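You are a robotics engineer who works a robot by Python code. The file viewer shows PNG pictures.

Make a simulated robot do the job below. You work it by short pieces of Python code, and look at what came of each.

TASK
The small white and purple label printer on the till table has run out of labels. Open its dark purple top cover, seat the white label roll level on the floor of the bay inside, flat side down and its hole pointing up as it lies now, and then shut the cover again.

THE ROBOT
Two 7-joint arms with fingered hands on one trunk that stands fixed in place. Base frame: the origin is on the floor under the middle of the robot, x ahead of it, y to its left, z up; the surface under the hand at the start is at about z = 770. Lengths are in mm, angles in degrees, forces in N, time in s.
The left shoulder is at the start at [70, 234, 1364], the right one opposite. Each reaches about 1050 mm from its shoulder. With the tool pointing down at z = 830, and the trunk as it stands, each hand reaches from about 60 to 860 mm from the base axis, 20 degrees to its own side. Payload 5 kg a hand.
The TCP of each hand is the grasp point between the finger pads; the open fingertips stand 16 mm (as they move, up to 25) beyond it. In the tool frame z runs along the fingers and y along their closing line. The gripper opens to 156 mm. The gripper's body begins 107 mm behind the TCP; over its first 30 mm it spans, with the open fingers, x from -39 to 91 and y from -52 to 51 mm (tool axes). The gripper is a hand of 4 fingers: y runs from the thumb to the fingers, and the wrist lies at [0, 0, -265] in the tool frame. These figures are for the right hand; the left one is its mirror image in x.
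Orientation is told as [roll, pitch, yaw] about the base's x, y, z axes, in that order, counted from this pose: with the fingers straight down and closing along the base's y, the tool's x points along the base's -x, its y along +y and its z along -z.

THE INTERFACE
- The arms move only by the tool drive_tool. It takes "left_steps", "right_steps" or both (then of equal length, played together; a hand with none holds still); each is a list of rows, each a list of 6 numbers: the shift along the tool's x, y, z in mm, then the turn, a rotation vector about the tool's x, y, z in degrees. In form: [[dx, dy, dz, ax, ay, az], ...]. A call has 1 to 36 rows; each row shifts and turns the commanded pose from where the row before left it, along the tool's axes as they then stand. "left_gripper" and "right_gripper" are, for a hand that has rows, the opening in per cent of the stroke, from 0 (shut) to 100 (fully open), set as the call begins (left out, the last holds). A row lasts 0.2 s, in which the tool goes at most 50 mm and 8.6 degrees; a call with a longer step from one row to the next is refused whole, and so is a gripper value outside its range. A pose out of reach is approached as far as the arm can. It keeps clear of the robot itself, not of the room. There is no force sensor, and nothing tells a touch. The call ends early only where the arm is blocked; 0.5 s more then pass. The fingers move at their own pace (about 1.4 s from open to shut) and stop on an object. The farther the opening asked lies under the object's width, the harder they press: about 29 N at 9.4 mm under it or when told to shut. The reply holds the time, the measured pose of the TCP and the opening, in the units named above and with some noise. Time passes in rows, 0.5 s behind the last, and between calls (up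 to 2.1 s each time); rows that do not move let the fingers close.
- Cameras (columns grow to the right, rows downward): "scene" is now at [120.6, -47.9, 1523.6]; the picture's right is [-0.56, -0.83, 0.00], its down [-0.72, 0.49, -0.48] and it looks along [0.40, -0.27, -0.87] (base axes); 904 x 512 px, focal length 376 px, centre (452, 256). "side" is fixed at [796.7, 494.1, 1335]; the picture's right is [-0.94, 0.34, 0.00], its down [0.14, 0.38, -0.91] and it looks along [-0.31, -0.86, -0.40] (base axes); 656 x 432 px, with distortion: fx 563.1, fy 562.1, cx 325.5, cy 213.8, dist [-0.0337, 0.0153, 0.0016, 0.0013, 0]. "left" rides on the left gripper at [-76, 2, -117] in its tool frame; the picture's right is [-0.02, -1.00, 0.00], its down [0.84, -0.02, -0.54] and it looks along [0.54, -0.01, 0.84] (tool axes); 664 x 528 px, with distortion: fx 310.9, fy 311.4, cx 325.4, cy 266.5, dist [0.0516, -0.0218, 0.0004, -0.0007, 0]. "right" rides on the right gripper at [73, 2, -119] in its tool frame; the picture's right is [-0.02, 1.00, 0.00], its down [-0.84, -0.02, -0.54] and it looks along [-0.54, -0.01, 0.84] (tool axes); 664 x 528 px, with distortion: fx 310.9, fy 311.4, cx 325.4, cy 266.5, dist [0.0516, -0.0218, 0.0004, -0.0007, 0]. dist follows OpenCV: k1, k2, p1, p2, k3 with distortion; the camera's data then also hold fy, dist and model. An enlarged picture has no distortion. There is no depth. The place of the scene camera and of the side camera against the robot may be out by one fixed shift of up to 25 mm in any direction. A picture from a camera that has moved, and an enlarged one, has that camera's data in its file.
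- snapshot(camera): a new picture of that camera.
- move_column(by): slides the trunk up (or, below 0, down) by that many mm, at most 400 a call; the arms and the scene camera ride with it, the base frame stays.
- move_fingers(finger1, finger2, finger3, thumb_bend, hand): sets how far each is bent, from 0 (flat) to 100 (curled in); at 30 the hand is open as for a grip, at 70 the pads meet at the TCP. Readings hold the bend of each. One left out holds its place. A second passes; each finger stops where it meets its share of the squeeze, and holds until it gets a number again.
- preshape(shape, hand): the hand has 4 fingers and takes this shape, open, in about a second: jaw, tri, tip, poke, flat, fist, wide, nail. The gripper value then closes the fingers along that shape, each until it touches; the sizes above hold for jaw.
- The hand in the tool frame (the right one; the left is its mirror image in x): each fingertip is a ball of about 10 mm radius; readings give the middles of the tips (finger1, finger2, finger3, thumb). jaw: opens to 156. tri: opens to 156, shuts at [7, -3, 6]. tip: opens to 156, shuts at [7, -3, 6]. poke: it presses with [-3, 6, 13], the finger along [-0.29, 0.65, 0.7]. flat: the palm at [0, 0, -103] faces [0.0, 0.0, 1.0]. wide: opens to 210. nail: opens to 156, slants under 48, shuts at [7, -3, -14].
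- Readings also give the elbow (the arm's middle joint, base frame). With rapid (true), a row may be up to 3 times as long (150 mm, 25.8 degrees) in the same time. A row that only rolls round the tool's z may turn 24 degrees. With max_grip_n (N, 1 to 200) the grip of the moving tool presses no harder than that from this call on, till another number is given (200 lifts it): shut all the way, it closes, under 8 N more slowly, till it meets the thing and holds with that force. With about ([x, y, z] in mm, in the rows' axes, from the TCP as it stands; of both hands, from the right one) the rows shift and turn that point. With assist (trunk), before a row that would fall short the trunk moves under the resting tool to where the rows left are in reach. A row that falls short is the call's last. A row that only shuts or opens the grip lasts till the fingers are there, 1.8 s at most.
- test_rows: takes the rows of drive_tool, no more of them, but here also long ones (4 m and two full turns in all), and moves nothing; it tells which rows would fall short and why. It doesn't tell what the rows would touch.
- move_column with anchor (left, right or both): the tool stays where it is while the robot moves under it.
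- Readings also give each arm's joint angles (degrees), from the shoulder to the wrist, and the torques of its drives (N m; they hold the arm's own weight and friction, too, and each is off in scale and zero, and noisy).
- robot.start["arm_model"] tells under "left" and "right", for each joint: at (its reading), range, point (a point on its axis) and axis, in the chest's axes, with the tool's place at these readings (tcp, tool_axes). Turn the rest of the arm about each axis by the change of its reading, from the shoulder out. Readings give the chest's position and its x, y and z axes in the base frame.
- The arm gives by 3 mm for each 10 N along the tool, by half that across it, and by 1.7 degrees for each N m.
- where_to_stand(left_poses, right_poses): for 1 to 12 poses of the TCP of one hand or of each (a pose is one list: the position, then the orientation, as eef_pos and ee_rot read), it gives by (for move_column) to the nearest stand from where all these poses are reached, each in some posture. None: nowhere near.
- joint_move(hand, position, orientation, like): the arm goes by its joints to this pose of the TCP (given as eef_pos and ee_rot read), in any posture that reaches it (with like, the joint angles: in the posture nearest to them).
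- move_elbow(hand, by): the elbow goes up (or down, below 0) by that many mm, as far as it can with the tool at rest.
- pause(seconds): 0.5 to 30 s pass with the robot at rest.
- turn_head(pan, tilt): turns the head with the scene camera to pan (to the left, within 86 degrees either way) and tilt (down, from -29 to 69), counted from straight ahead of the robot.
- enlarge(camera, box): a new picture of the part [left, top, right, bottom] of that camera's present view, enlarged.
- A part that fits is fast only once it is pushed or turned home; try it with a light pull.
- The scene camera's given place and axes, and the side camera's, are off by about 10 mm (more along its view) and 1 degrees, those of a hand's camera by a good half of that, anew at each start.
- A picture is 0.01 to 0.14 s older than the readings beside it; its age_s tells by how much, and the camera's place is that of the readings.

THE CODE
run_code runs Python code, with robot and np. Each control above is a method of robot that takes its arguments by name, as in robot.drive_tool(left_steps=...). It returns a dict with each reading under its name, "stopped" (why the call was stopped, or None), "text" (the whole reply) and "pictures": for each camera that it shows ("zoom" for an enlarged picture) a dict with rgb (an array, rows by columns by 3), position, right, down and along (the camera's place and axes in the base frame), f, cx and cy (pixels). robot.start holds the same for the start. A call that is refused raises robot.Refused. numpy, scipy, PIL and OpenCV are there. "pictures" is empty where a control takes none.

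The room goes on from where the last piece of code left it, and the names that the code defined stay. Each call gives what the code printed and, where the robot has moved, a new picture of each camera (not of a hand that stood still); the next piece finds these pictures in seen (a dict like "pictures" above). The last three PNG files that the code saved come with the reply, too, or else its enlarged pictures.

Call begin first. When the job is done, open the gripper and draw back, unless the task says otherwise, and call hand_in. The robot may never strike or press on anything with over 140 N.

Request:
begin()

```text
The code runs in /workdir/runs/start0.
time_s: 0.0
left_eef_pos: [529.4, 73.2, 1233.4]
left_ee_rot: [0.0, 0.0, 0.0]
left_opening: 155.7
left_shape: jaw
left_bend: [30.0, 30.0, 30.0, 30.0]
left_fingertips: [[-22.3, 88.3, 6.1], [22.2, 87.4, 5.9], [22.4, -88.0, 5.4], [-21.5, -88.5, 6.7]]
left_joint angles: [93.2, 41.8, -76.7, 100.3, -84.7, 104.7, -30.5]
left_joint torques: [26.41, 5.33, 14.53, -4.97, 0.66, -0.14, -0.35]
left_elbow: [352.7, 442.8, 1391.0]
right_eef_pos: [558.9, -464.7, 1168.8]
right_ee_rot: [0.0, 0.0, 0.0]
right_opening: 155.6
right_shape: jaw
right_bend: [30.0, 30.0, 30.0, 30.0]
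right_fingertips: [[22.2, 86.2, 5.7], [-22.1, 87.1, 6.0], [-21.7, -86.8, 5.9], [22.6, -87.2, 5.8]]
right_joint angles: [-15.3, 122.5, 0.7, 93.6, -58.4, 73.4, 93.6]
right_joint torques: [22.87, 18.66, 12.85, -5.49, 0.84, 0.16, -0.2]
right_elbow: [152.4, -528.4, 1538.8]
trunk travel left (down, up): [-750.0, 190.0]
chest position: [-0.2, 0.9, 1363.9]
chest axes: [[1.0, -0.0002, -0.0002], [0.0002, 1.0, 0.0001], [0.0002, -0.0001, 1.0]]
head pan, tilt: [-34.1, 61.0]
at 0 s; pictures: scene, right, left, side
```

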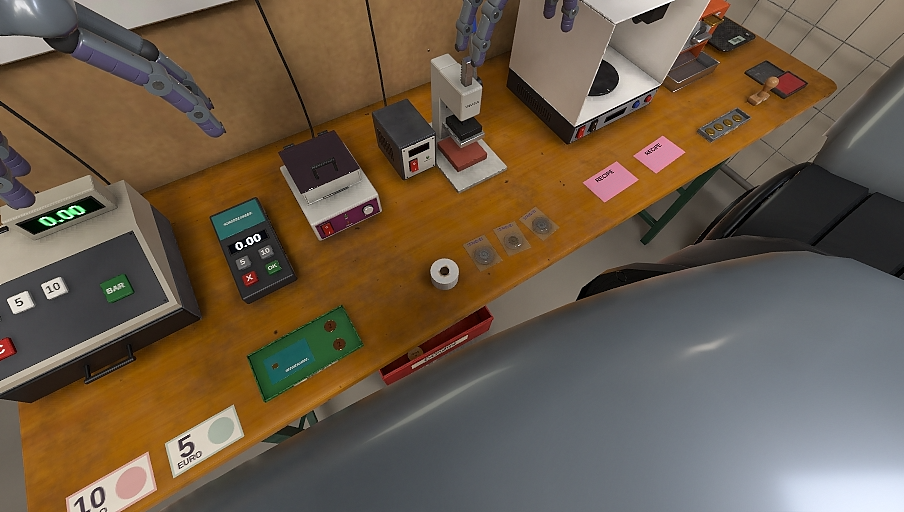

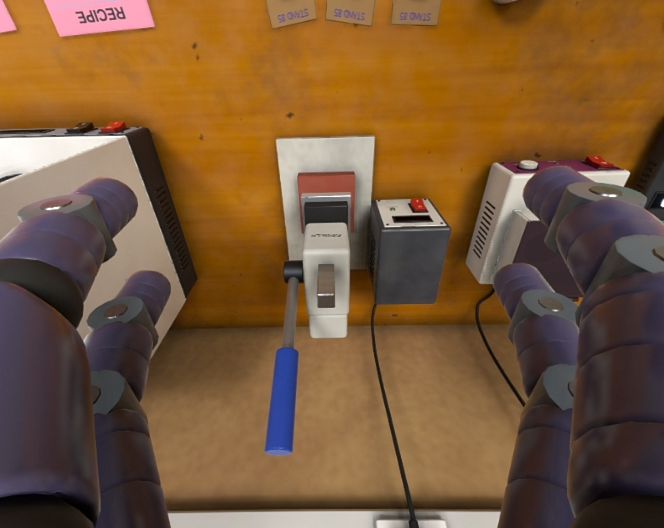

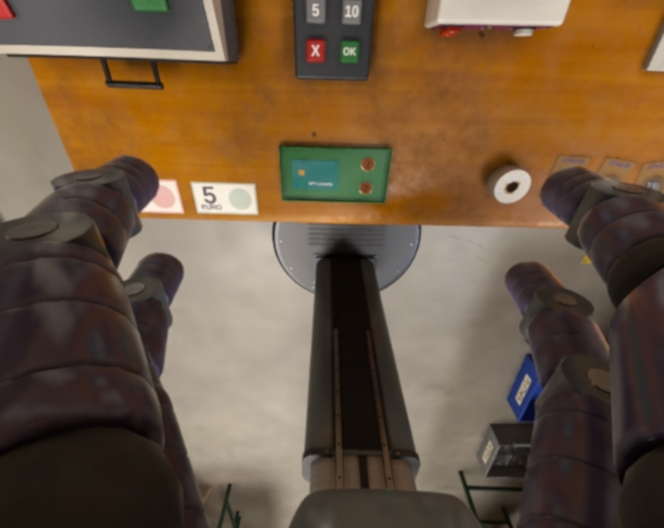

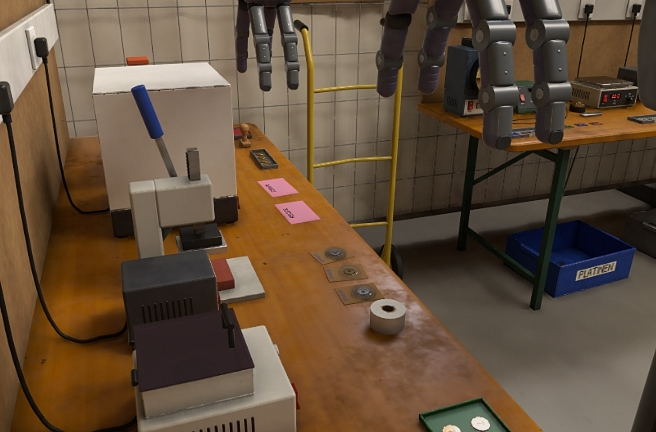

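```python
import numpy as np, cv2
from PIL import Image
print(robot.start.keys())
for k,v in robot.start['pictures'].items():
    print(k,{a:(b if a!='rgb' else b.shape) for a,b in v.items()})
print(robot.start['arm_model'])
r=robot.enlarge(camera='scene',box=[260,115,410,250]); z1=r['pictures']['zoom']; Image.fromarray(z1['rgb']).save('a.png')
print({a:(b if a!='rgb' else b.shape) for a,b in z1.items()})
r=robot.enlarge(camera='side',box=[110,280,320,432]); z2=r['pictures']['zoom']; Image.fromarray(z2['rgb']).save('b.png')
r=robot.enlarge(camera='right',box=[450,140,640,310]); z3=r['pictures']['zoom']; Image.fromarray(z3['rgb']).save('c.png')
```

```text
dict_keys(['stopped', 'text', 'time_s', 'left_eef_pos', 'left_ee_rot', 'left_opening', 'left_shape', 'left_bend', 'left_fingertips', 'left_joint angles', 'left_joint torques', 'left_elbow', 'right_eef_pos', 'right_ee_rot', 'right_opening', 'right_shape', 'right_bend', 'right_fingertips', 'right_joint angles', 'right_joint torques', 'right_elbow', 'trunk travel left (down, up)', 'chest position', 'chest axes', 'head pan, tilt', 'pictures', 'arm_model'])
scene {'position': array([ 120.6,  -47.9, 1523.6]), 'right': array([-0.5608, -0.828 ,  0.    ]), 'down': array([-0.7242,  0.4905, -0.4847]), 'along': array([ 0.4013, -0.2718, -0.8747]), 'f': 376.2, 'cx': 452.0, 'cy': 256.0, 'age_s': 0.034, 'rgb': (512, 904, 3)}
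right {'position': array([ 484.9, -462.2, 1288. ]), 'right': array([ 0.0231,  0.9998, -0.0018]), 'down': array([ 0.838 , -0.0184,  0.5454]), 'along': array([ 0.5452, -0.0141, -0.8382]), 'f': 310.9, 'cx': 325.4, 'cy': 266.5, 'fy': 311.4, 'dist': array([ 0.0516, -0.0218,  0.0004, -0.0007,  0.    ]), 'model': 'radial', 'age_s': 0.046, 'rgb': (528, 664, 3)}
left {'position': array([ 603.6,   77.8, 1349.3]), 'right': array([ 0.0244, -0.9997, -0.0015]), 'down': array([-0.8383, -0.0212,  0.5448]), 'along': array([-0.5447, -0.012 , -0.8386]), 'f': 310.9, 'cx': 325.4, 'cy': 266.5, 'fy': 311.4, 'dist': array([ 0.0516, -0.0218,  0.0004, -0.0007,  0.    ]), 'model': 'radial', 'age_s': 0.026, 'rgb': (528, 664, 3)}
side {'position': array([ 796.7,  494.1, 1335. ]), 'right': array([-0.94  ,  0.3411,  0.    ]), 'down': array([ 0.1381,  0.3806, -0.9144]), 'along': array([-0.3119, -0.8595, -0.4049]), 'f': 563.1, 'cx': 325.5, 'cy': 213.8, 'fy': 562.1, 'dist': array([-0.0337,  0.0153,  0.0016,  0.0013,  0.    ]), 'model': 'radial', 'age_s': 0.059, 'rgb': (432, 656, 3)}
{'left': {'at': [93.21, 41.85, -76.75, 100.34, -84.73, 104.69, -30.53], 'range': [[-66.0, 170.0], [-23.0, 147.0], [-147.0, 147.0], [2.0, 144.0], [-164.0, 164.0], [-115.0, 115.0], [-172.0, 172.0]], 'point': [[69.8, 157.2, 0.1], [69.8, 233.8, 0.1], [148.2, 304.1, 4.5], [352.0, 444.4, 23.5], [446.3, 349.0, 60.7], [529.1, 75.2, 133.6], [529.1, 75.2, 78.6]], 'axis': [[0.0, -1.0, 0.0001], [-0.0562, 0.0001, 0.9984], [-0.7437, -0.6672, -0.0418], [0.2074, -0.1709, -0.9632], [-0.4917, 0.833, -0.2537], [0.8612, 0.5083, -0.0001], [0.0, 0.0002, 1.0]], 'slides': [False, False, False, False, False, False, False], 'tcp': [529.1, 75.1, -131.1], 'tool_axes': [[-1.0, -0.0003, 0.0], [-0.0003, 1.0, -0.0002], [0.0, -0.0002, -1.0]]}, 'right': {'at':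 [-15.29, 122.54, 0.74, 93.58, -58.43, 73.42, 93.64], 'range': [[-66.0, 170.0], [-23.0, 147.0], [-147.0, 147.0], [2.0, 144.0], [-164.0, 164.0], [-115.0, 115.0], [-172.0, 172.0]], 'point': [[69.8, -156.8, 0.1], [69.8, -233.4, 0.1], [84.7, -322.3, 54.8], [151.4, -529.4, 174.2], [287.4, -548.9, 152.2], [558.1, -464.1, 70.3], [558.1, -464.1, 15.3]], 'axis': [[0.0, -1.0, 0.0001], [-0.9646, 0.0, 0.2636], [0.1418, -0.8429, 0.519], [0.2096, 0.538, 0.8165], [0.9567, 0.0596, -0.2849], [-0.0622, 0.9981, -0.0004], [0.0006, -0.0003, -1.0]], 'slides': [False, False, False, False, False, False, False], 'tcp': [558.2, -464.2, -194.3], 'tool_axes': [[-1.0, 0.0013, -0.0006], [0.0013, 1.0, -0.0003], [0.0006, -0.0003, -1.0]]}}
{'position': array([ 120.6,  -47.9, 1523.6]), 'right': array([-0.5608, -0.828 ,  0.    ]), 'down': array([-0.7242,  0.4905, -0.4847]), 'along': array([ 0.4013, -0.2718, -0.8747]), 'f': 1426.6, 'cx': 895.7, 'cy': 534.8, 'age_s': 0.034, 'rgb': (512, 904, 3)}
at 0 s; pictures: a.png, b.png, c.png
```

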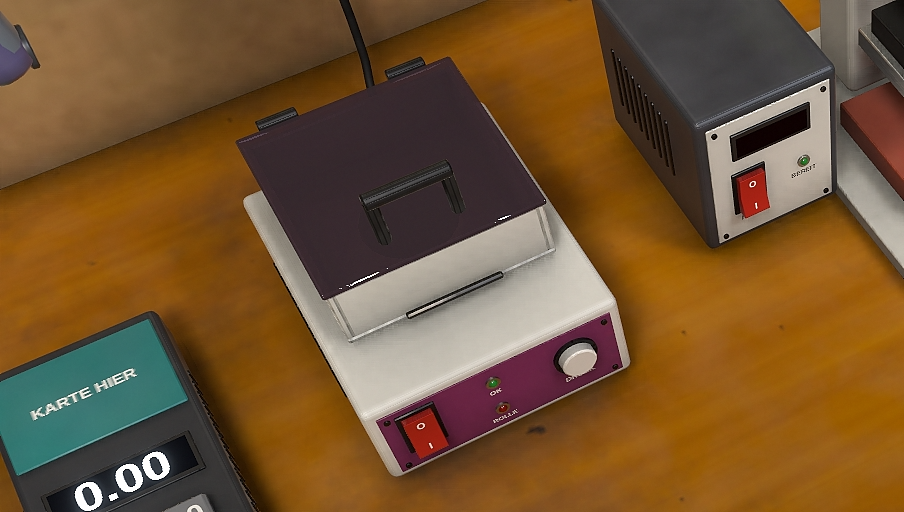

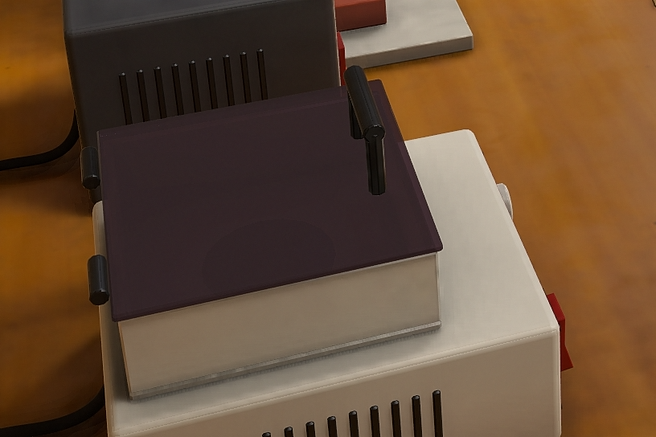

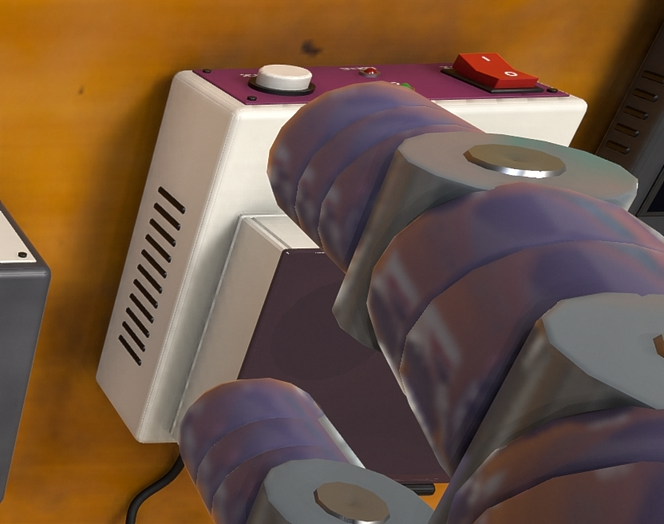

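```python
from scipy.spatial.transform import Rotation as Rot
np.set_printoptions(precision=1,suppress=True)
def ray(c,u,v):
    fy=c.get('fy',c['f'])
    if 'dist' in c and c['dist'] is not None:
        K=np.array([[c['f'],0,c['cx']],[0,fy,c['cy']],[0,0,1.]])
        p=cv2.undistortPoints(np.array([[[u,v]]],float),K,np.array(c['dist'],float))[0,0]
    else: p=[(u-c['cx'])/c['f'],(v-c['cy'])/fy]
    d=np.array(c['along'])+p[0]*np.array(c['right'])+p[1]*np.array(c['down'])
    return np.array(c['position'],float),d/np.linalg.norm(d)
def proj(c,P):
    P=np.array(P,float)-c['position']
    q=np.array([P@c['right'],P@c['down'],P@c['along']])
    fy=c.get('fy',c['f'])
    K=np.array([[c['f'],0,c['cx']],[0,fy,c['cy']],[0,0,1.]])
    d=np.array(c['dist'],float) if 'dist' in c and c['dist'] is not None else np.zeros(5)
    return cv2.projectPoints(q[None],np.zeros(3),np.zeros(3),K,d)[0][0,0]
def onz(c,u,v,z):
    o,d=ray(c,u,v); return o+d*(z-o[2])/d[2]
def tri(*obs):
    A=np.zeros((3,3));b=np.zeros(3);R=[]
    for c,u,v in obs:
        o,d=ray(c,u,v);M=np.eye(3)-np.outer(d,d);A+=M;b+=M@o;R.append((o,M))
    p=np.linalg.solve(A,b)
    return p,np.array([np.linalg.norm(M@(p-o)) for o,M in R])
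S=robot.start['pictures']
# cover corners
print('FL',tri((z1,324,299),(z2,442,249)))
print('FR',tri((z1,548,202),(z2,381,81),(z3,284,251)))
print('BL',tri((z1,237,141),(z2,112,319)))
print('BR',tri((z1,450,57),(z2,98,131)))
print('handleL',tri((z1,364,199),(z2,374,132)))
print('handleR',tri((z1,448,167),(z2,354,72)))
print('hinge L',tri((z1,277,120),(z2,98,280)))
print('hinge R',tri((z1,406,68),(z2,90,167)))
print('body FL top',tri((z1,364,418),(z2,558,327),(z3,586,100)))
print('body FR top',tri((z1,614,300),(z2,470,131),(z3,237,108)))
print('roll top',tri((S['scene'],444,271),(S['side'],388,309),(S['left'],512,187)))
print('card',tri((S['scene'],484,254),(S['side'],363,292)))
print('tray coin',tri((S['scene'],339,344),(S['left'],366,188)))
```

```text
FL (array([697.8, -57.6, 894.7]), array([11.7, 11.7]))
FR (array([ 687.4, -191.7,  893.6]), array([14.7,  7.6, 12. ]))
BL (array([832.8, -62.1, 895.4]), array([12.9, 12.9]))
BR (array([ 830.5, -198.1,  893.8]), array([10.5, 10.5]))
handleL (array([ 715.6, -102.3,  929.9]), array([11.9, 11.9]))
handleR (array([ 714. , -151.3,  929.1]), array([10.1, 10.1]))
hinge L (array([836.7, -88.5, 894.9]), array([12.4, 12.4]))
hinge R (array([ 835.8, -171.2,  893.7]), array([11.4, 11.4]))
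body FL top (array([641.4, -44.5, 847.4]), array([17.8,  8.6, 16.1]))
body FR top (array([ 640.4, -202. ,  845.4]), array([15.5,  7.7, 14.5]))
roll top (array([ 425.6, -239.7,  805.3]), array([ 4.9, 11.9, 13.2]))
card (array([ 423.5, -340. ,  773.7]), array([5.4, 5.4]))
tray coin (array([415.6,  10.1, 802.8]), array([9.3, 9.3]))
at 0 s; pictures: none, as the robot has not moved
```

```python
R0=np.diag([-1.,1,-1])
def Rof(rpy): return Rot.from_euler('xyz',rpy,degrees=True).as_matrix()@R0
def rpyof(R): return Rot.from_matrix(R@R0.T).as_euler('xyz',degrees=True)
last=robot.start
def upd(r):
    global last
    last=r
    return r
def pose(h): return np.array(last[h+'_eef_pos'],float),Rof(last[h+'_ee_rot'])
CMD={h:pose(h) for h in('left','right')}
def sync(h): CMD[h]=pose(h)
def rows_for(p,R,way,step=40,ang=7):
    rows=[]
    for (p1,R1) in way:
        p1=np.array(p1,float)
        if np.shape(R1)==(3,): R1=Rof(R1)
        rv=Rot.from_matrix(R.T@R1).as_rotvec()
        n=max(1,int(np.ceil(max(np.linalg.norm(p1-p)/step,np.degrees(np.linalg.norm(rv))/ang)-1e-6)))
        dp=(p1-p)/n
        for i in range(n):
            rows.append([float(x) for x in list(R.T@dp)+list(np.degrees(rv/n))])
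            p=p+dp;R=R@Rot.from_rotvec(rv/n).as_matrix()
    return rows,p,R
def status(h):
    print(h,'t',last['time_s'],'pos',last[h+'_eef_pos'],'rot',last[h+'_ee_rot'],'open',last[h+'_opening'],'stopped',last['stopped'],'| err',pose(h)[0]-CMD[h][0])
def go(h,way,step=40,ang=7,grip=None,pad=0,**kw):
    rows,p,R=rows_for(*CMD[h],way,step,ang)
    rows+=[[0.]*6]*pad
    for i in range(0,len(rows),36):
        a={h+'_steps':rows[i:i+36]}
        if grip is not None and i==0: a[h+'_gripper']=grip
        r=upd(robot.drive_tool(**a,**kw))
        if r['stopped']:
            print('STOPPED',r['stopped']); sync(h); status(h); return r
    CMD[h]=(p,R); status(h); return r
def test(h,way,step=40,ang=7):
    rows,p,R=rows_for(*CMD[h],way,step,ang)
    r=robot.test_rows(**{h+'_steps':rows}); print(r['text'])
def snap(cam):
    r=robot.snapshot(camera=cam); return r['pictures'][cam]
def zoom(cam,box,name=None):
    r=robot.enlarge(camera=cam,box=[int(b) for b in box]); z=r['pictures']['zoom']
    if name: Image.fromarray(z['rgb']).save(name)
    return z
print('lever',tri((S['right'],279,450),(S['side'],139,89)))
print('wall',onz(S['right'],420,324,770),onz(S['scene'],200,180,770),onz(S['side'],35,300,770))
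r=go('left',[([450,330,1233],[0,0,0])])
r=go('right',[([560,-465,1200],[0,0,0]),([580,-150,1200],[0,0,0])])
print(r['text'])
```

```text
lever (array([ 768.8, -509.6, 1144.5]), array([0.6, 0.6]))
wall [ 980.  -262.3  770. ] [1016.3  130.4  770. ] [1003.  -518.4  770. ]
left t 2.5 pos [450.6, 333.4, 1232.5] rot [0.0, 0.0, 0.0] open 155.7 stopped None | err [ 0.6  3.4 -0.5]
right t 4.8 pos [578.2, -150.0, 1200.5] rot [-0.1, 0.0, 0.0] open 155.6 stopped None | err [-1.8  0.   0.5]
time_s: 4.8
left_eef_pos: [449.3, 331.2, 1233.4]
left_ee_rot: [0.0, 0.0, 0.0]
left_opening: 155.7
left_shape: jaw
left_bend: [30.0, 30.0, 30.0, 30.0]
left_fingertips: [[-22.3, 88.3, 6.1], [22.2, 87.4, 5.9], [22.4, -88.0, 5.4], [-21.5, -88.5, 6.7]]
left_joint angles: [87.6, 85.2, -69.3, 117.0, -81.6, 106.4, -57.1]
left_joint torques: [15.27, 6.88, 12.98, -5.51, 0.73, -0.17, -0.32]
left_elbow: [131.3, 581.1, 1373.6]
right_eef_pos: [578.2, -150.0, 1200.5]
right_ee_rot: [-0.1, 0.0, 0.0]
right_opening: 155.6
right_shape: jaw
right_bend: [30.0, 30.0, 30.0, 30.0]
right_fingertips: [[22.2, 86.2, 5.7], [-22.1, 87.1, 6.0], [-21.7, -86.8, 5.9], [22.6, -87.2, 5.8]]
right_joint angles: [-43.7, 140.1, 43.6, 97.5, -57.1, 75.5, 129.1]
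right_joint torques: [30.13, 4.45, 12.63, -5.4, 0.88, 0.05, -0.27]
right_elbow: [284.1, -445.3, 1554.3]
right joints allow a turn about the tool's z of: [40.0, -300.0]
trunk travel left (down, up): [-750.0, 190.0]
chest position: [-1.1, -0.1, 1364.2]
chest axes: [[1.0, -0.0001, 0.0003], [0.0001, 1.0, 0.0005], [-0.0003, -0.0005, 1.0]]
head pan, tilt: [-34.1, 61.0]
at 5 s; pictures: scene, right, left, side
```

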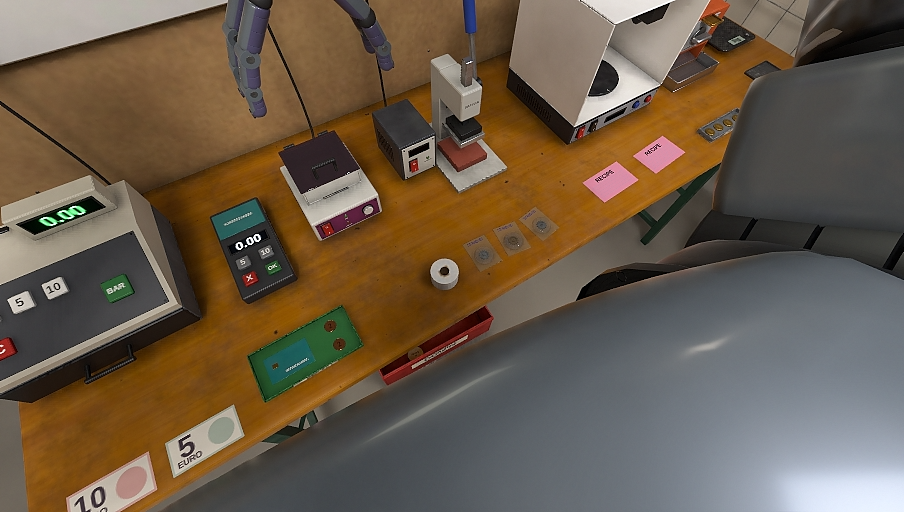

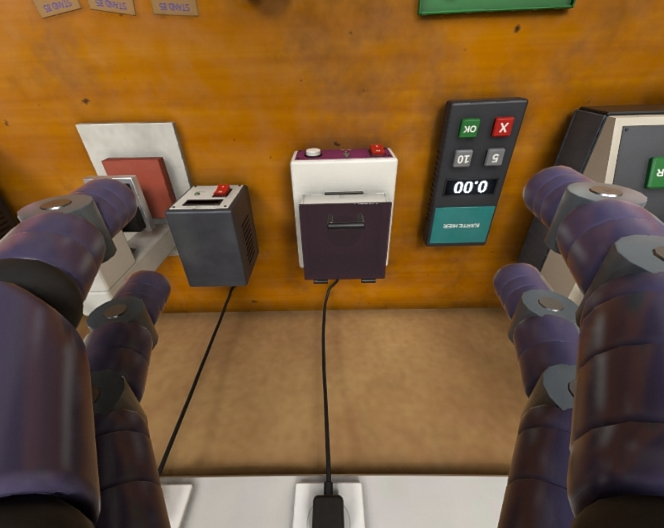

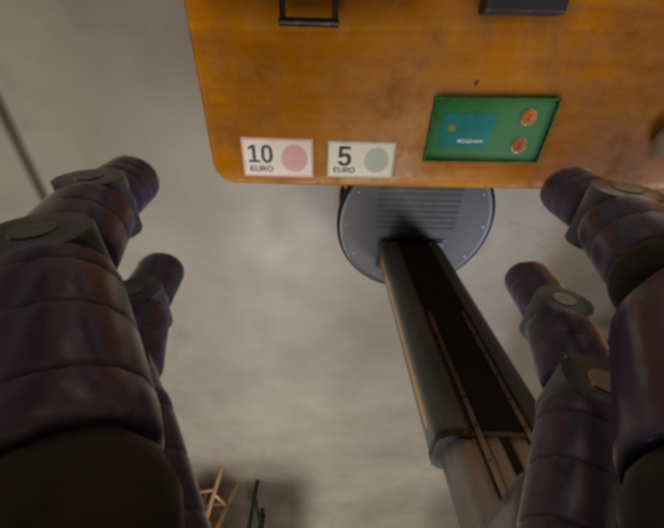

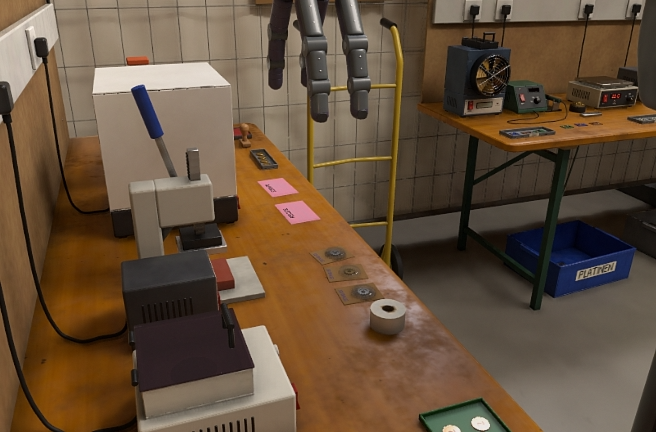

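```python
def zoomat(cam,P,half,name=None,c=None):
    c=c or snap(cam)
    u,v=proj(c,P)
    H,W=c['rgb'].shape[:2]
    hw=half; hh=half*H/W
    u=min(max(u,hw),W-hw); v=min(max(v,hh),H-hh)
    return zoom(cam,[u-hw,v-hh,u+hw,v+hh],name)
go('right',[([520,-130,1020],[0,0,0])],pad=2)
A=zoomat('right',[750,-130,890],110,'a.png')
go('right',[([560,-130,1060],[0,0,0]),([760,-130,1060],[0,0,0])],pad=2)
B=zoomat('right',[750,-130,890],135,'b.png')
go('right',[([680,-90,1040],[0,0,0])],pad=2)
C=zoomat('right',[750,-130,890],135,'c.png')
```

```text
right t 6.5 pos [519.9, -129.2, 1021.1] rot [0.0, 0.0, 0.0] open 155.6 stopped None | err [-0.1  0.8  1.1]
right t 7.9 pos [651.7, -128.8, 1062.6] rot [0.1, 0.0, 0.0] open 155.6 stopped None | err [-108.3    1.2    2.6]
right t 9.1 pos [572.0, -91.7, 1041.5] rot [0.1, -0.4, -0.1] open 155.6 stopped None | err [-108.    -1.7    1.5]
at 9 s; pictures: scene, right, side, a.png, b.png, c.png
```

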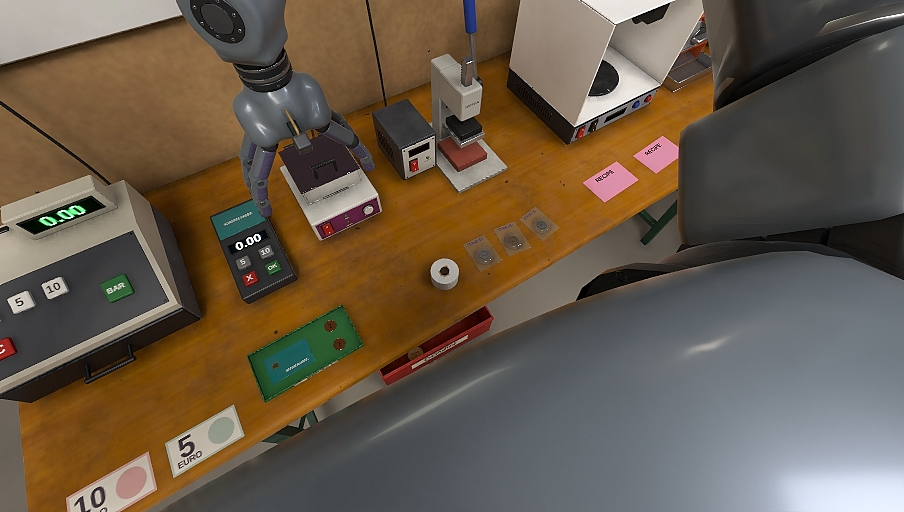

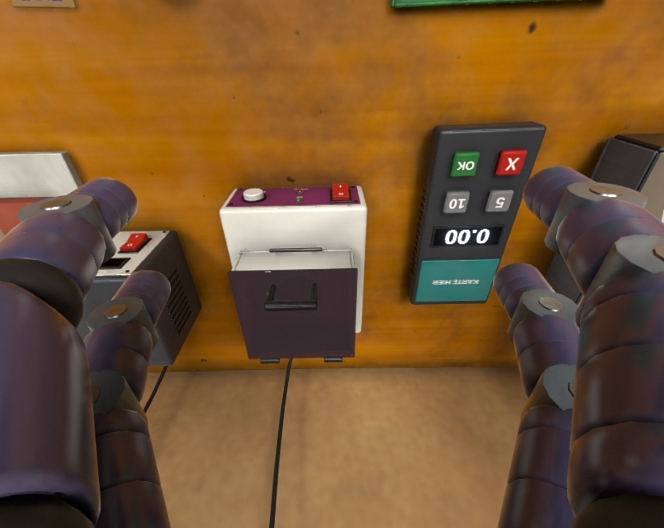

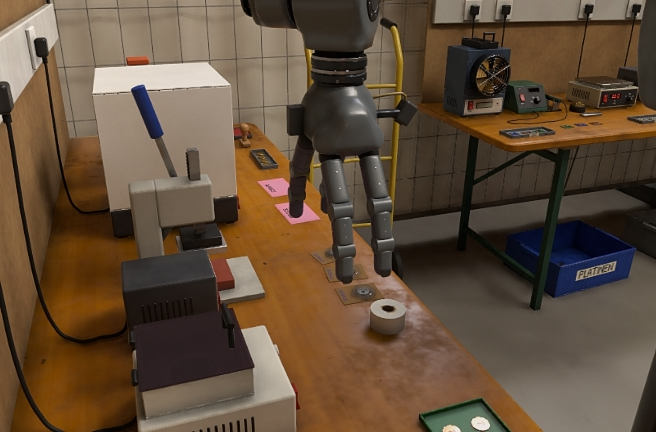

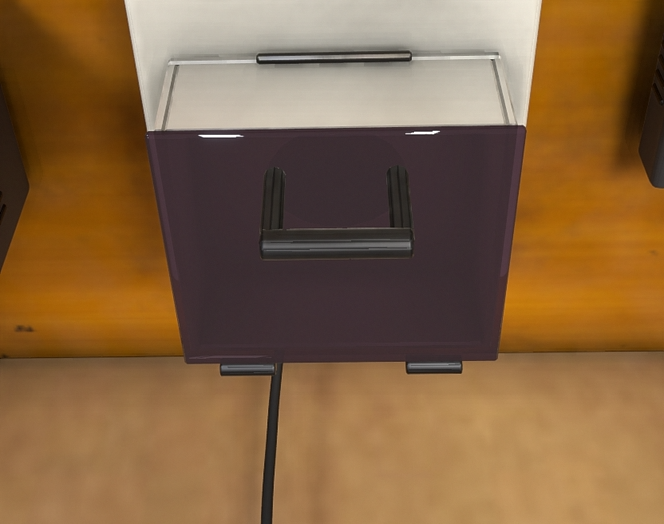

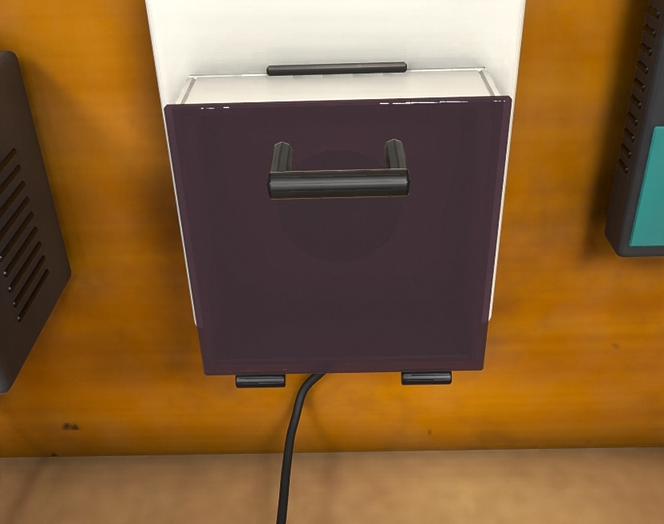

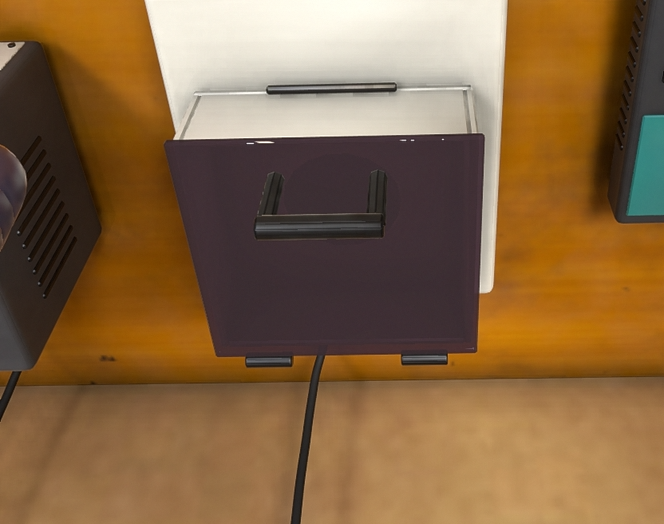

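```python
print(last['text'])
sync('right')
test('right',[([760,-130,1060],[0,0,0])])
pts={'FR':((146,131),(164,105),(165,141)),'FL':((526,126),(511,96),(485,134)),
'BR':((186,363),(204,375),(217,356)),'BL':((497,360),(483,370),(477,352)),
'hR':((260,243),(269,184),(255,227)),'hL':((413,242),(409,182),(385,225)),
'hingeR_out':((220,370),(236,381),(246,362)),'hingeL_out':((462,368),(451,378),(447,359)),
'slotR':((257,58),(267,70),(267,90)),'slotL':((411,56),(407,67),(397,87))}
for k,v in pts.items(): print(k,*tri((A,*v[0]),(B,*v[1]),(C,*v[2])))
print('wall',onz(A,330,354,770),onz(B,330,452,770))
```

```text
time_s: 9.1
left_eef_pos: [451.2, 331.5, 1233.5]
left_ee_rot: [0.0, 0.0, 0.0]
left_opening: 155.7
left_shape: jaw
left_bend: [30.0, 30.0, 30.0, 30.0]
left_fingertips: [[-22.3, 88.3, 6.1], [22.2, 87.4, 5.9], [22.4, -88.0, 5.4], [-21.5, -88.5, 6.7]]
left_joint angles: [87.6, 85.2, -69.2, 117.0, -81.6, 106.4, -57.1]
left_joint torques: [15.27, 6.75, 12.92, -5.52, 0.72, -0.19, -0.32]
left_elbow: [131.3, 581.1, 1373.6]
right_eef_pos: [572.0, -91.7, 1041.5]
right_ee_rot: [0.1, -0.4, -0.1]
right_opening: 155.6
right_shape: jaw
right_bend: [30.0, 30.0, 30.0, 30.0]
right_fingertips: [[22.2, 86.2, 5.7], [-22.1, 87.1, 6.0], [-21.7, -86.8, 5.9], [22.6, -87.2, 5.8]]
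right_joint angles: [-63.2, 146.1, 48.6, 97.0, -69.1, 63.4, 140.1]
right_joint torques: [32.04, 1.4, 13.41, -4.12, 0.86, 0.26, -0.29]
right_elbow: [354.2, -409.6, 1483.8]
right joints allow a turn about the tool's z of: [30.0, -310.0]
trunk travel left (down, up): [-750.0, 190.0]
chest position: [0.6, -0.1, 1364.9]
chest axes: [[1.0, 0.0, -0.0001], [0.0, 1.0, 0.0], [0.0001, 0.0, 1.0]]
head pan, tilt: [-34.1, 61.0]
right hand would fall short: row 2, 3, 4, 5 (row 2: joint 1, 2 at its end (1 is at the shoulder); short by 36.0 mm and 0.0 degrees; another posture of the arm reaches the last pose; with assist the robot looks for a place from which the rows are in reach)
right fingertips at the last pose, as now bent (base frame): [[738.0, -42.0, 1053.0], [782.0, -42.0, 1052.0], [782.0, -216.0, 1052.0], [738.0, -216.0, 1052.0]]
FR [ 677.1 -195.1  888.8] [0.6 0.4 0.8]
FL [676.3 -59.6 890.6] [1.  0.8 0.4]
BR [ 814.  -195.   887.9] [0.4 0.3 0.5]
BL [812.8 -59.1 889.8] [1.1 1.  0.2]
hR [ 695.7 -153.2  924.2] [0.9 0.9 0.7]
hL [ 696.2 -101.7  924.3] [1.  0.8 0.5]
hingeR_out [ 816.8 -179.8  889.8] [0.8 0.7 0.5]
hingeL_out [816.4 -74.5 890.9] [0.8 0.9 0.2]
slotR [ 675.7 -157.2  850.2] [0.7 0.6 0.6]
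slotL [675.8 -96.7 850.5] [1.1 1.  0.4]
wall [ 980.2 -134.4  770. ] [ 984.3 -136.7  770. ]
at 9 s; pictures: scene, side
```

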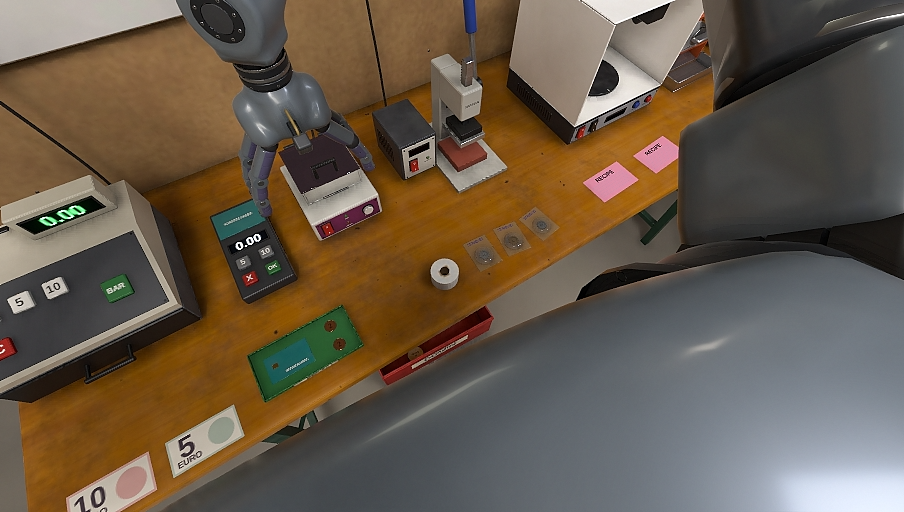

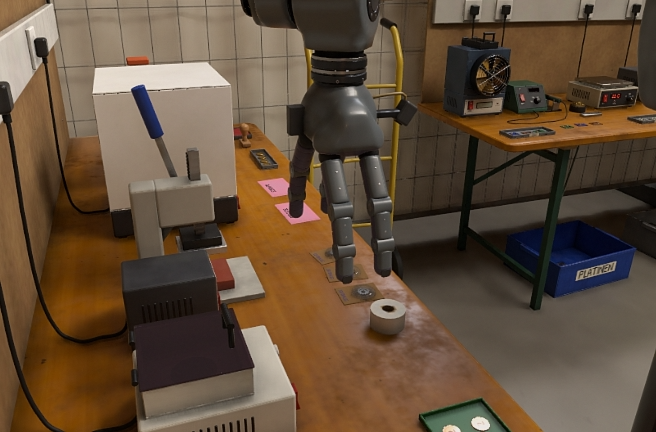

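```python
from scipy.optimize import least_squares
AM=robot.start['arm_model']
def fk(h,q,chest=None):
    m=AM[h]; chest=np.array(last['chest position']) if chest is None else chest
    R=np.eye(3);t=np.zeros(3);pts=[]
    for i in range(7):
        a=np.array(m['axis'][i]);a=a/np.linalg.norm(a);p=np.array(m['point'][i])
        pts.append(R@p+t+chest)
        Ri=Rot.from_rotvec(a*np.radians(q[i]-m['at'][i])).as_matrix()
        t=R@(p-Ri@p)+t;R=R@Ri
    return R@np.array(m['tcp'])+t+chest,R@np.array(m['tool_axes']).T,pts
print(fk('right',last['right_joint angles'])[:2])
def ik(h,p,R,q0,w=0.02,chest=None):
    rg=np.array(AM[h]['range']);mid=rg.mean(1);hf=(rg[:,1]-rg[:,0])/2
    if np.shape(R)==(3,):R=Rof(R)
    def f(q):
        pp,RR,_=fk(h,q,chest)
        return np.r_[pp-p,np.degrees(Rot.from_matrix(RR@R.T).as_rotvec())*5,w*100*((q-mid)/hf)**3]
    s=least_squares(f,np.clip(q0,rg[:,0]+1,rg[:,1]-1),bounds=(rg[:,0],rg[:,1]))
    return s.x,np.linalg.norm(s.fun[:6]),np.min(np.minimum(s.x-rg[:,0],rg[:,1]-s.x))
rng=np.random.default_rng(0)
rg=np.array(AM['right']['range'])
for p,o in [([570,-130,1080],[0,0,0]),([696,-127,924],[0,-30,0]),([880,-127,1000],[0,-15,0]),([745,-127,870],[0,0,0]),([420,-240,790],[0,0,0])]:
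    print(p,o,Rof(o)[:,2].round(2))
    sol=[]
    for k in range(14):
        q,e,m=ik('right',np.array(p),o,rng.uniform(rg[:,0],rg[:,1]))
        if e<2 and not any(np.abs(q-s).max()<10 for s in sol):
            sol.append(q);print('  ',q,round(e,1),round(m),fk('right',q)[2][3])
```

```text
(array([ 572.4,  -91. , 1041.6]), array([[-1.,  0.,  0.],
       [ 0.,  1.,  0.],
       [-0.,  0., -1.]]))
[570, -130, 1080] [0, 0, 0] [ 0.  0. -1.]
   [ 95.9  48.4 -99.7  99.  -87.   84.2 140.1] 0.0 31 [ 327.  -475.  1385.9]
   [-54.9 142.2  43.2  99.9 -64.7  64.6 135. ] 0.0 5 [ 322.7 -431.1 1513. ]
   [ 94.   50.3 -97.  118.6  90.4 -85.3 -21.9] 0.0 25 [ 319.5 -483.2 1378.6]
[696, -127, 924] [0, -30, 0] [ 0.5  0.  -0.9]
   [ 47.2  43.2 -74.4 106.4  29.2 -70.6 -23.3] 0.0 38 [ 280.1 -451.2 1182.8]
   [  57.4   44.5  -72.8   94.7 -137.    66.2  143.6] 0.0 27 [ 305.5 -457.4 1226.5]
   [  7.9 -20.5   7.8 104.3 164.   79.   77.7] 0.0 0 [ 147.9 -114.5 1041.8]
[880, -127, 1000] [0, -15, 0] [ 0.3  0.  -1. ]
   [ 81.7  11.7 -88.1  27.1 -98.2  68.4 106.6] 0.0 25 [ 417.7 -272.4 1315.4]
   [ 76.   14.3 -80.9  50.   67.1 -73.3 -53.2] 0.0 37 [ 409.9 -288.8 1285.9]
   [ 60.6 -17.1  32.4  45.1 145.9  83.   81. ] 0.0 6 [ 381.2 -147.  1221.9]
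   [ 99.8 -22.9 135.5  48.9  58.1  52.5  73.1] 0.0 0 [ 402.2 -117.8 1398.2]
[745, -127, 870] [0, 0, 0] [ 0.  0. -1.]
   [ 40.5 -17.4  22.   60.1 152.9  95.   80.7] 0.0 6 [ 313.8 -140.3 1126.9]
   [ 67.4  23.1 -86.   66.   72.8 -77.2 -45.9] 0.0 38 [ 381.6 -341.  1237.8]
   [ 72.4  21.  -91.3  44.7 -96.4  73.  114.9] 0.0 42 [ 394.2 -328.5 1261.5]
[420, -240, 790] [0, 0, 0] [ 0.  0. -1.]
   [  33.6   65.7  -68.9  108.8 -121.8   68.2  135. ] 0.0 35 [ 175.7 -541.2 1227.8]
at 9 s; pictures: none, as the robot has not moved
```

```python
def go(h,way,step=40,ang=7,grip=None,pad=0,tol=7,**kw):
    rows,p,R=rows_for(*CMD[h],way,step,ang)
    rows+=[[0.]*6]*pad
    for i in range(0,len(rows),36):
        a={h+'_steps':rows[i:i+36]}
        if grip is not None and i==0: a[h+'_gripper']=grip
        r=upd(robot.drive_tool(**a,**kw))
        odd=[l for l in r['text'].split('\n') if not l.startswith(('time_s','left_','right_','trunk t','chest ','head ','right joints','left joints'))]
        if odd: print('NOTE',odd)
        if r['stopped'] or any('short' in l for l in odd):
            sync(h); status(h); raise RuntimeError('stopped/short: %s'%r['stopped'])
    CMD[h]=(p,R); status(h)
    if np.linalg.norm(pose(h)[0]-p)>tol: raise RuntimeError('off pose')
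    return r
go('right',[([500,-200,1150],[0,0,0])])
q0=np.array(last['right_joint angles'])
q1,e,m=ik('right',np.array([520,-220,1120]),[0,0,0],[96,48,-100,99,-87,84,140]);print(q0,q1,e,m)
for s in np.linspace(0,1,9):
    p,R,pts=fk('right',q0+(q1-q0)*s);print(p,R[:,2].round(2),pts[3],pts[5])
```

```text
right t 11.3 pos [502.0, -199.2, 1149.7] rot [-0.1, 0.3, 0.0] open 155.6 stopped None | err [ 2.   0.8 -0.3]
[-45.8 122.1  46.3 113.6 -71.2  78.1 135. ] [ 97.5  65.9 -96.  110.6 -86.8  89.8 134.4] 0.009157723445012814 25.24605225292966
[ 501.1 -199.2 1150.3] [-0. -0. -1.] [ 234.9 -518.5 1493.5] [ 502.6 -198.8 1414.8]
[ 509.4 -294.  1165.9] [ 0. -0. -1.] [ 172.6 -545.  1496.2] [ 500.5 -284.  1430.2]
[ 501.  -356.1 1167.6] [ 0.1 -0.  -1. ] [ 122.4 -565.6 1472.9] [ 487.8 -353.9 1431.8]
[ 491.5 -379.  1154.3] [ 0.1  0.1 -1. ] [  94.3 -579.1 1432.7] [ 476.9 -396.4 1417.9]
[ 490.3 -365.5 1135. ] [ 0.1  0.1 -1. ] [  92.9 -584.9 1388.2] [ 477.2 -405.6 1396.2]
[ 496.8 -326.  1120. ] [ 0.   0.2 -1. ] [ 116.4 -583.2 1352.8] [ 489.1 -382.4 1378.4]
[ 505.4 -276.8 1113.6] [ 0.   0.2 -1. ] [ 157.1 -574.5 1337.3] [ 505.1 -334.6 1371.9]
[ 512.5 -236.1 1114.3] [-0.   0.1 -1. ] [ 203.6 -560.  1347.8] [ 516.6 -275.3 1375.9]
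[ 520. -220. 1120.] [ 0.  0. -1.] [ 243.  -540.9 1384.6] [ 520.1 -220.  1384.6]
at 11 s; pictures: scene, right, side
```

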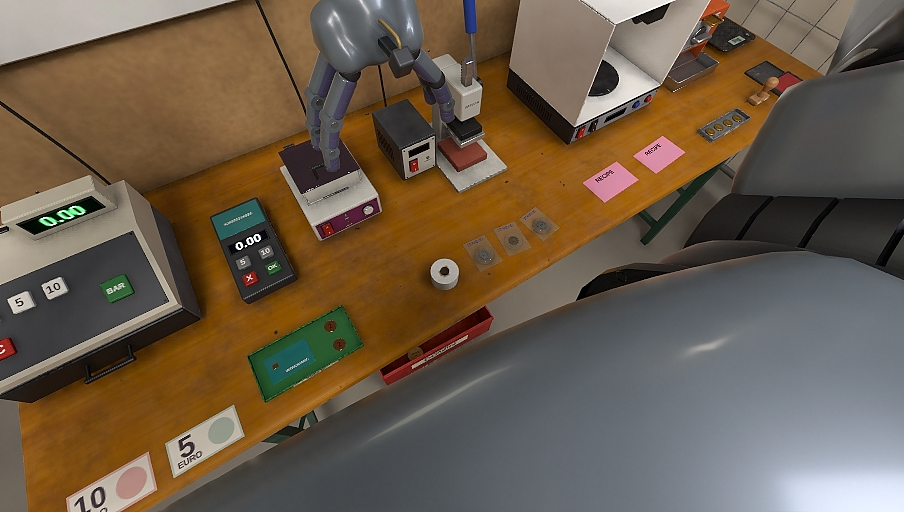

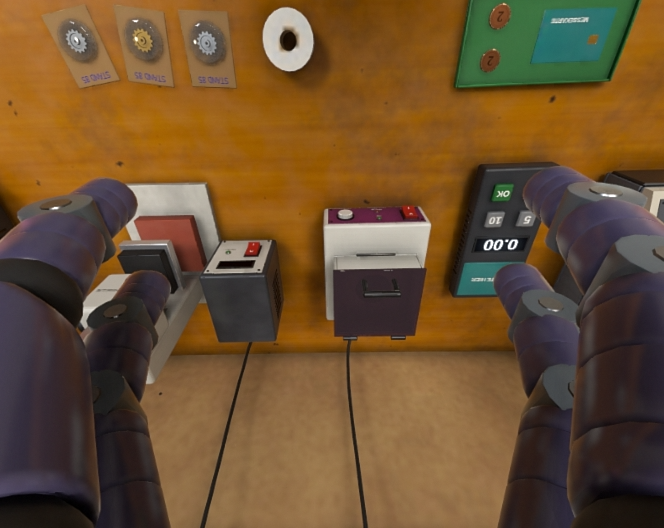

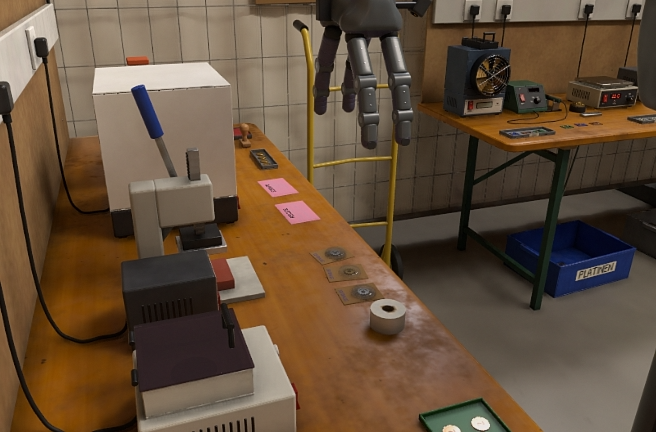

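```python
r=upd(robot.joint_move(hand='right',position=[520,-220,1120],orientation=[0,0,0],like=[float(x) for x in q1]))
CMD['right']=(np.array([520,-220,1120.]),Rof([0,0,0]));status('right');print(last['right_joint angles'],last['right_elbow'])
go('right',[([540,-130,1020],[0,0,0])])
r=upd(robot.preshape(shape='tip',hand='right'))
print(last['right_bend'],last['right_fingertips'],last['right_opening'])
for g in (60,45,33):
    go('right',[],grip=g,pad=2)
    print(g,last['right_bend'],last['right_fingertips'],last['right_opening'])
zoomat('side',[540,-130,1090],120,'a.png')
zoomat('scene',[540,-130,1080],130,'b.png')
```

```text
right t 19.6 pos [520.2, -220.8, 1121.1] rot [0.0, -0.2, 0.1] open 155.6 stopped None | err [ 0.2 -0.8  1.1]
[91.4, 66.2, -89.5, 110.7, -89.0, 91.3, 134.3] [240.5, -544.1, 1373.6]
right t 20.9 pos [540.2, -130.6, 1019.8] rot [-0.2, 0.0, 0.2] open 155.6 stopped None | err [ 0.2 -0.6 -0.2]
[30.0, 30.0, 30.0, 30.0] [[22.2, 86.2, 5.7], [-22.1, 87.1, 6.0], [-21.7, -86.8, 5.9], [22.6, -87.2, 5.8]] 155.6
right t 24.5 pos [540.2, -130.3, 1020.4] rot [-0.1, -0.1, 0.0] open 92.8 stopped None | err [ 0.2 -0.3  0.4]
60 [46.0, 46.0, 46.0, 47.0] [[21.8, 56.3, 6.3], [-21.6, 56.0, 5.5], [-21.1, -56.0, 6.7], [22.9, -56.5, 6.2]] 92.8
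right t 25.8 pos [540.0, -130.5, 1020.3] rot [0.0, -0.1, 0.0] open 69.0 stopped None | err [ 0.  -0.5  0.3]
45 [52.0, 52.0, 52.0, 52.0] [[21.9, 44.0, 5.9], [-21.7, 44.2, 6.1], [-22.1, -44.3, 5.7], [22.0, -43.9, 5.8]] 69.0
right t 27.0 pos [540.0, -130.4, 1020.3] rot [0.0, -0.1, 0.0] open 51.5 stopped None | err [ 0.  -0.4  0.3]
33 [57.0, 57.0, 57.0, 57.0] [[22.5, 35.4, 6.2], [-22.1, 34.4, 6.8], [-22.5, -34.9, 6.3], [21.9, -35.4, 5.9]] 51.5
at 27 s; pictures: scene, right, side, a.png, b.png
```

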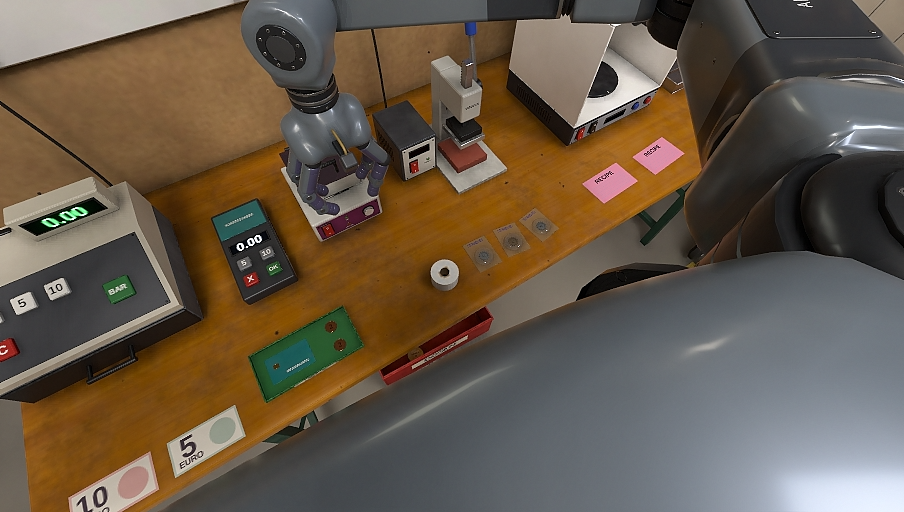

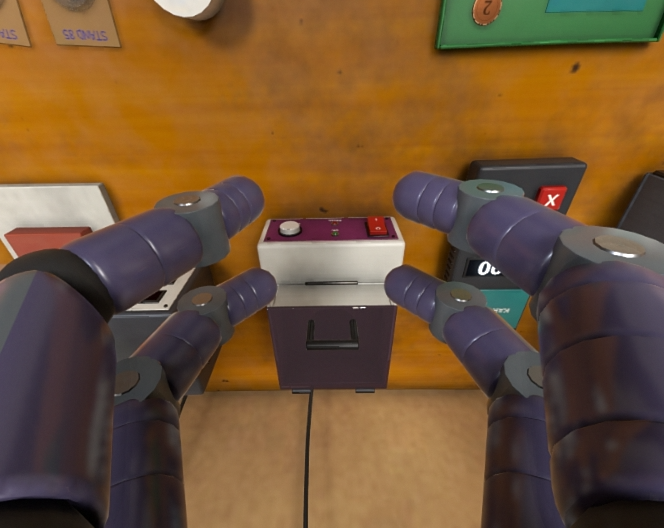

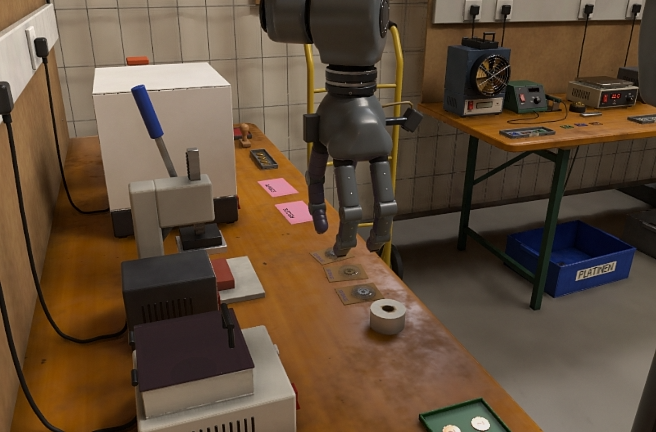

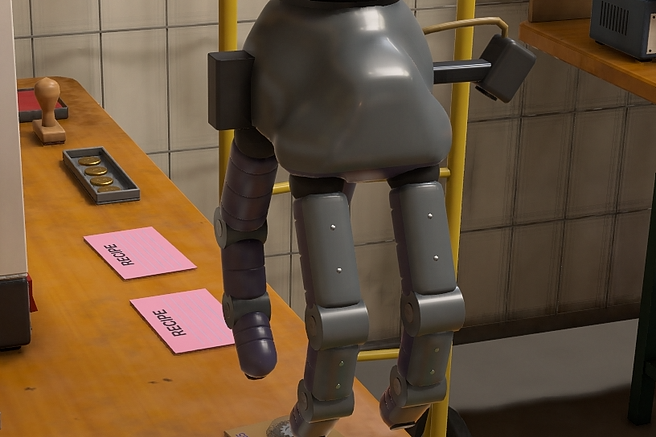

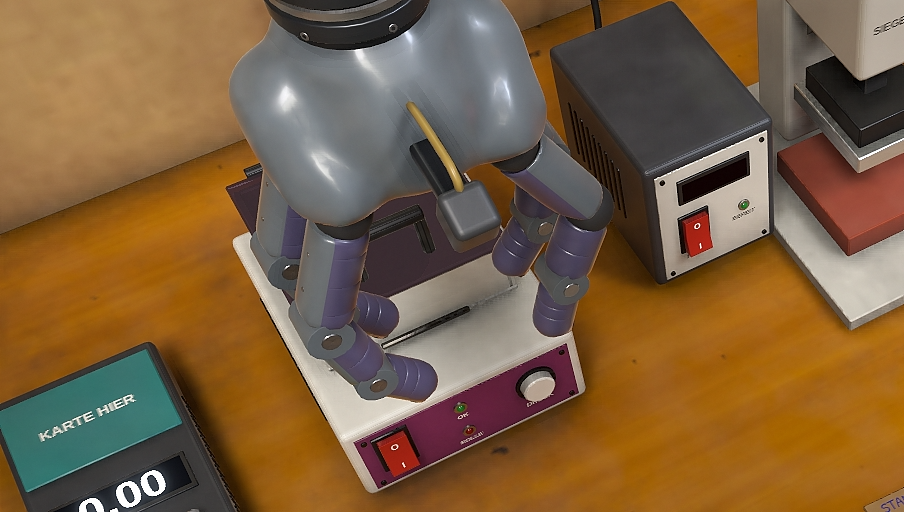

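```python
def tipsW(h='right'):
    p,R=pose(h); return [p+R@np.array(t) for t in last[h+'_fingertips']]
def circ(c,P,r,n=60):
    d=np.array(P)-c['position'];L=np.linalg.norm(d);d/=L
    a=np.cross(d,[0.3,0.9,0.1]);a/=np.linalg.norm(a);b=np.cross(d,a)
    cc=np.array(P)-d*r*r/L; rr=r*np.sqrt(1-(r/L)**2)
    return np.array([proj(c,cc+rr*(a*np.cos(t)+b*np.sin(t))) for t in np.linspace(0,2*np.pi,n)])
def draw(c,polys=(),pts=(),name='a.png',sc=1.5,gam=1.0):
    im=(255*(c['rgb']/255.)**gam).astype(np.uint8)
    im=cv2.resize(im,None,fx=sc,fy=sc,interpolation=cv2.INTER_CUBIC)
    for P in polys:
        cv2.polylines(im,[np.round(((np.array(P)+.5)*sc-.5)*16).astype(np.int32)],False,(0,255,0),1,cv2.LINE_AA,4)
    for P in pts:
        u,v=(proj(c,P)+.5)*sc-.5;cv2.drawMarker(im,(int(round(u)),int(round(v))),(255,255,0),cv2.MARKER_CROSS,9,1)
    Image.fromarray(im).save(name)
r=upd(robot.snapshot(camera='right'));c=r['pictures']['right']
p,R=pose('right')
print(R.T@(c['position']-p),(R.T@np.array([c['right'],c['down'],c['along']]).T).T.round(4).tolist())
r=upd(robot.enlarge(camera='right',box=[190,140,470,360]));Z=r['pictures']['zoom']
print({k:v for k,v in Z.items() if k!='rgb'},last['right_fingertips'],pose('right')[0])
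draw(Z,[circ(Z,t,10) for t in tipsW()],tipsW(),'a.png',sc=2)
```

```text
Traceback (most recent call last):
  File "code9", line 18, in <module>
    p,R=pose('right')
        ~~~~^^^^^^^^^
  File "code3", line 10, in pose
    def pose(h): return np.array(last[h+'_eef_pos'],float),Rof(last[h+'_ee_rot'])
                                 ~~~~^^^^^^^^^^^^^^
KeyError: 'right_eef_pos'
at 27 s; pictures: none, as the robot has not moved
```

```python
def rd():
    return upd(robot.pause(seconds=0.5))
rd()
c=snap('right')
p,R=pose('right')
print(R.T@(c['position']-p),(R.T@np.array([c['right'],c['down'],c['along']]).T).T.round(4).tolist())
Z=zoom('right',[190,140,470,360])
print({k:v for k,v in Z.items() if k!='rgb'},last['right_fingertips'],pose('right')[0])
draw(Z,[circ(Z,t,10) for t in tipsW()],tipsW(),'a.png',sc=2)
```

```text
[  73.3    1.8 -117.9] [[-0.0229, 0.9998, 0.0006], [-0.8386, -0.0189, -0.5444], [-0.5443, -0.013, 0.8388]]
{'position': array([ 466.5, -128.6, 1138.1]), 'right': array([ 0.,  1., -0.]), 'down': array([ 0.8, -0. ,  0.5]), 'along': array([ 0.5, -0. , -0.8]), 'f': 744.1, 'cx': 320.9, 'cy': 300.5, 'age_s': 0.055} [[22.5, 35.4, 6.2], [-22.1, 34.4, 6.8], [-22.5, -34.9, 6.3], [21.9, -35.4, 5.9]] [ 540.  -130.4 1020.3]
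at 28 s; pictures: scene, side, a.png
```

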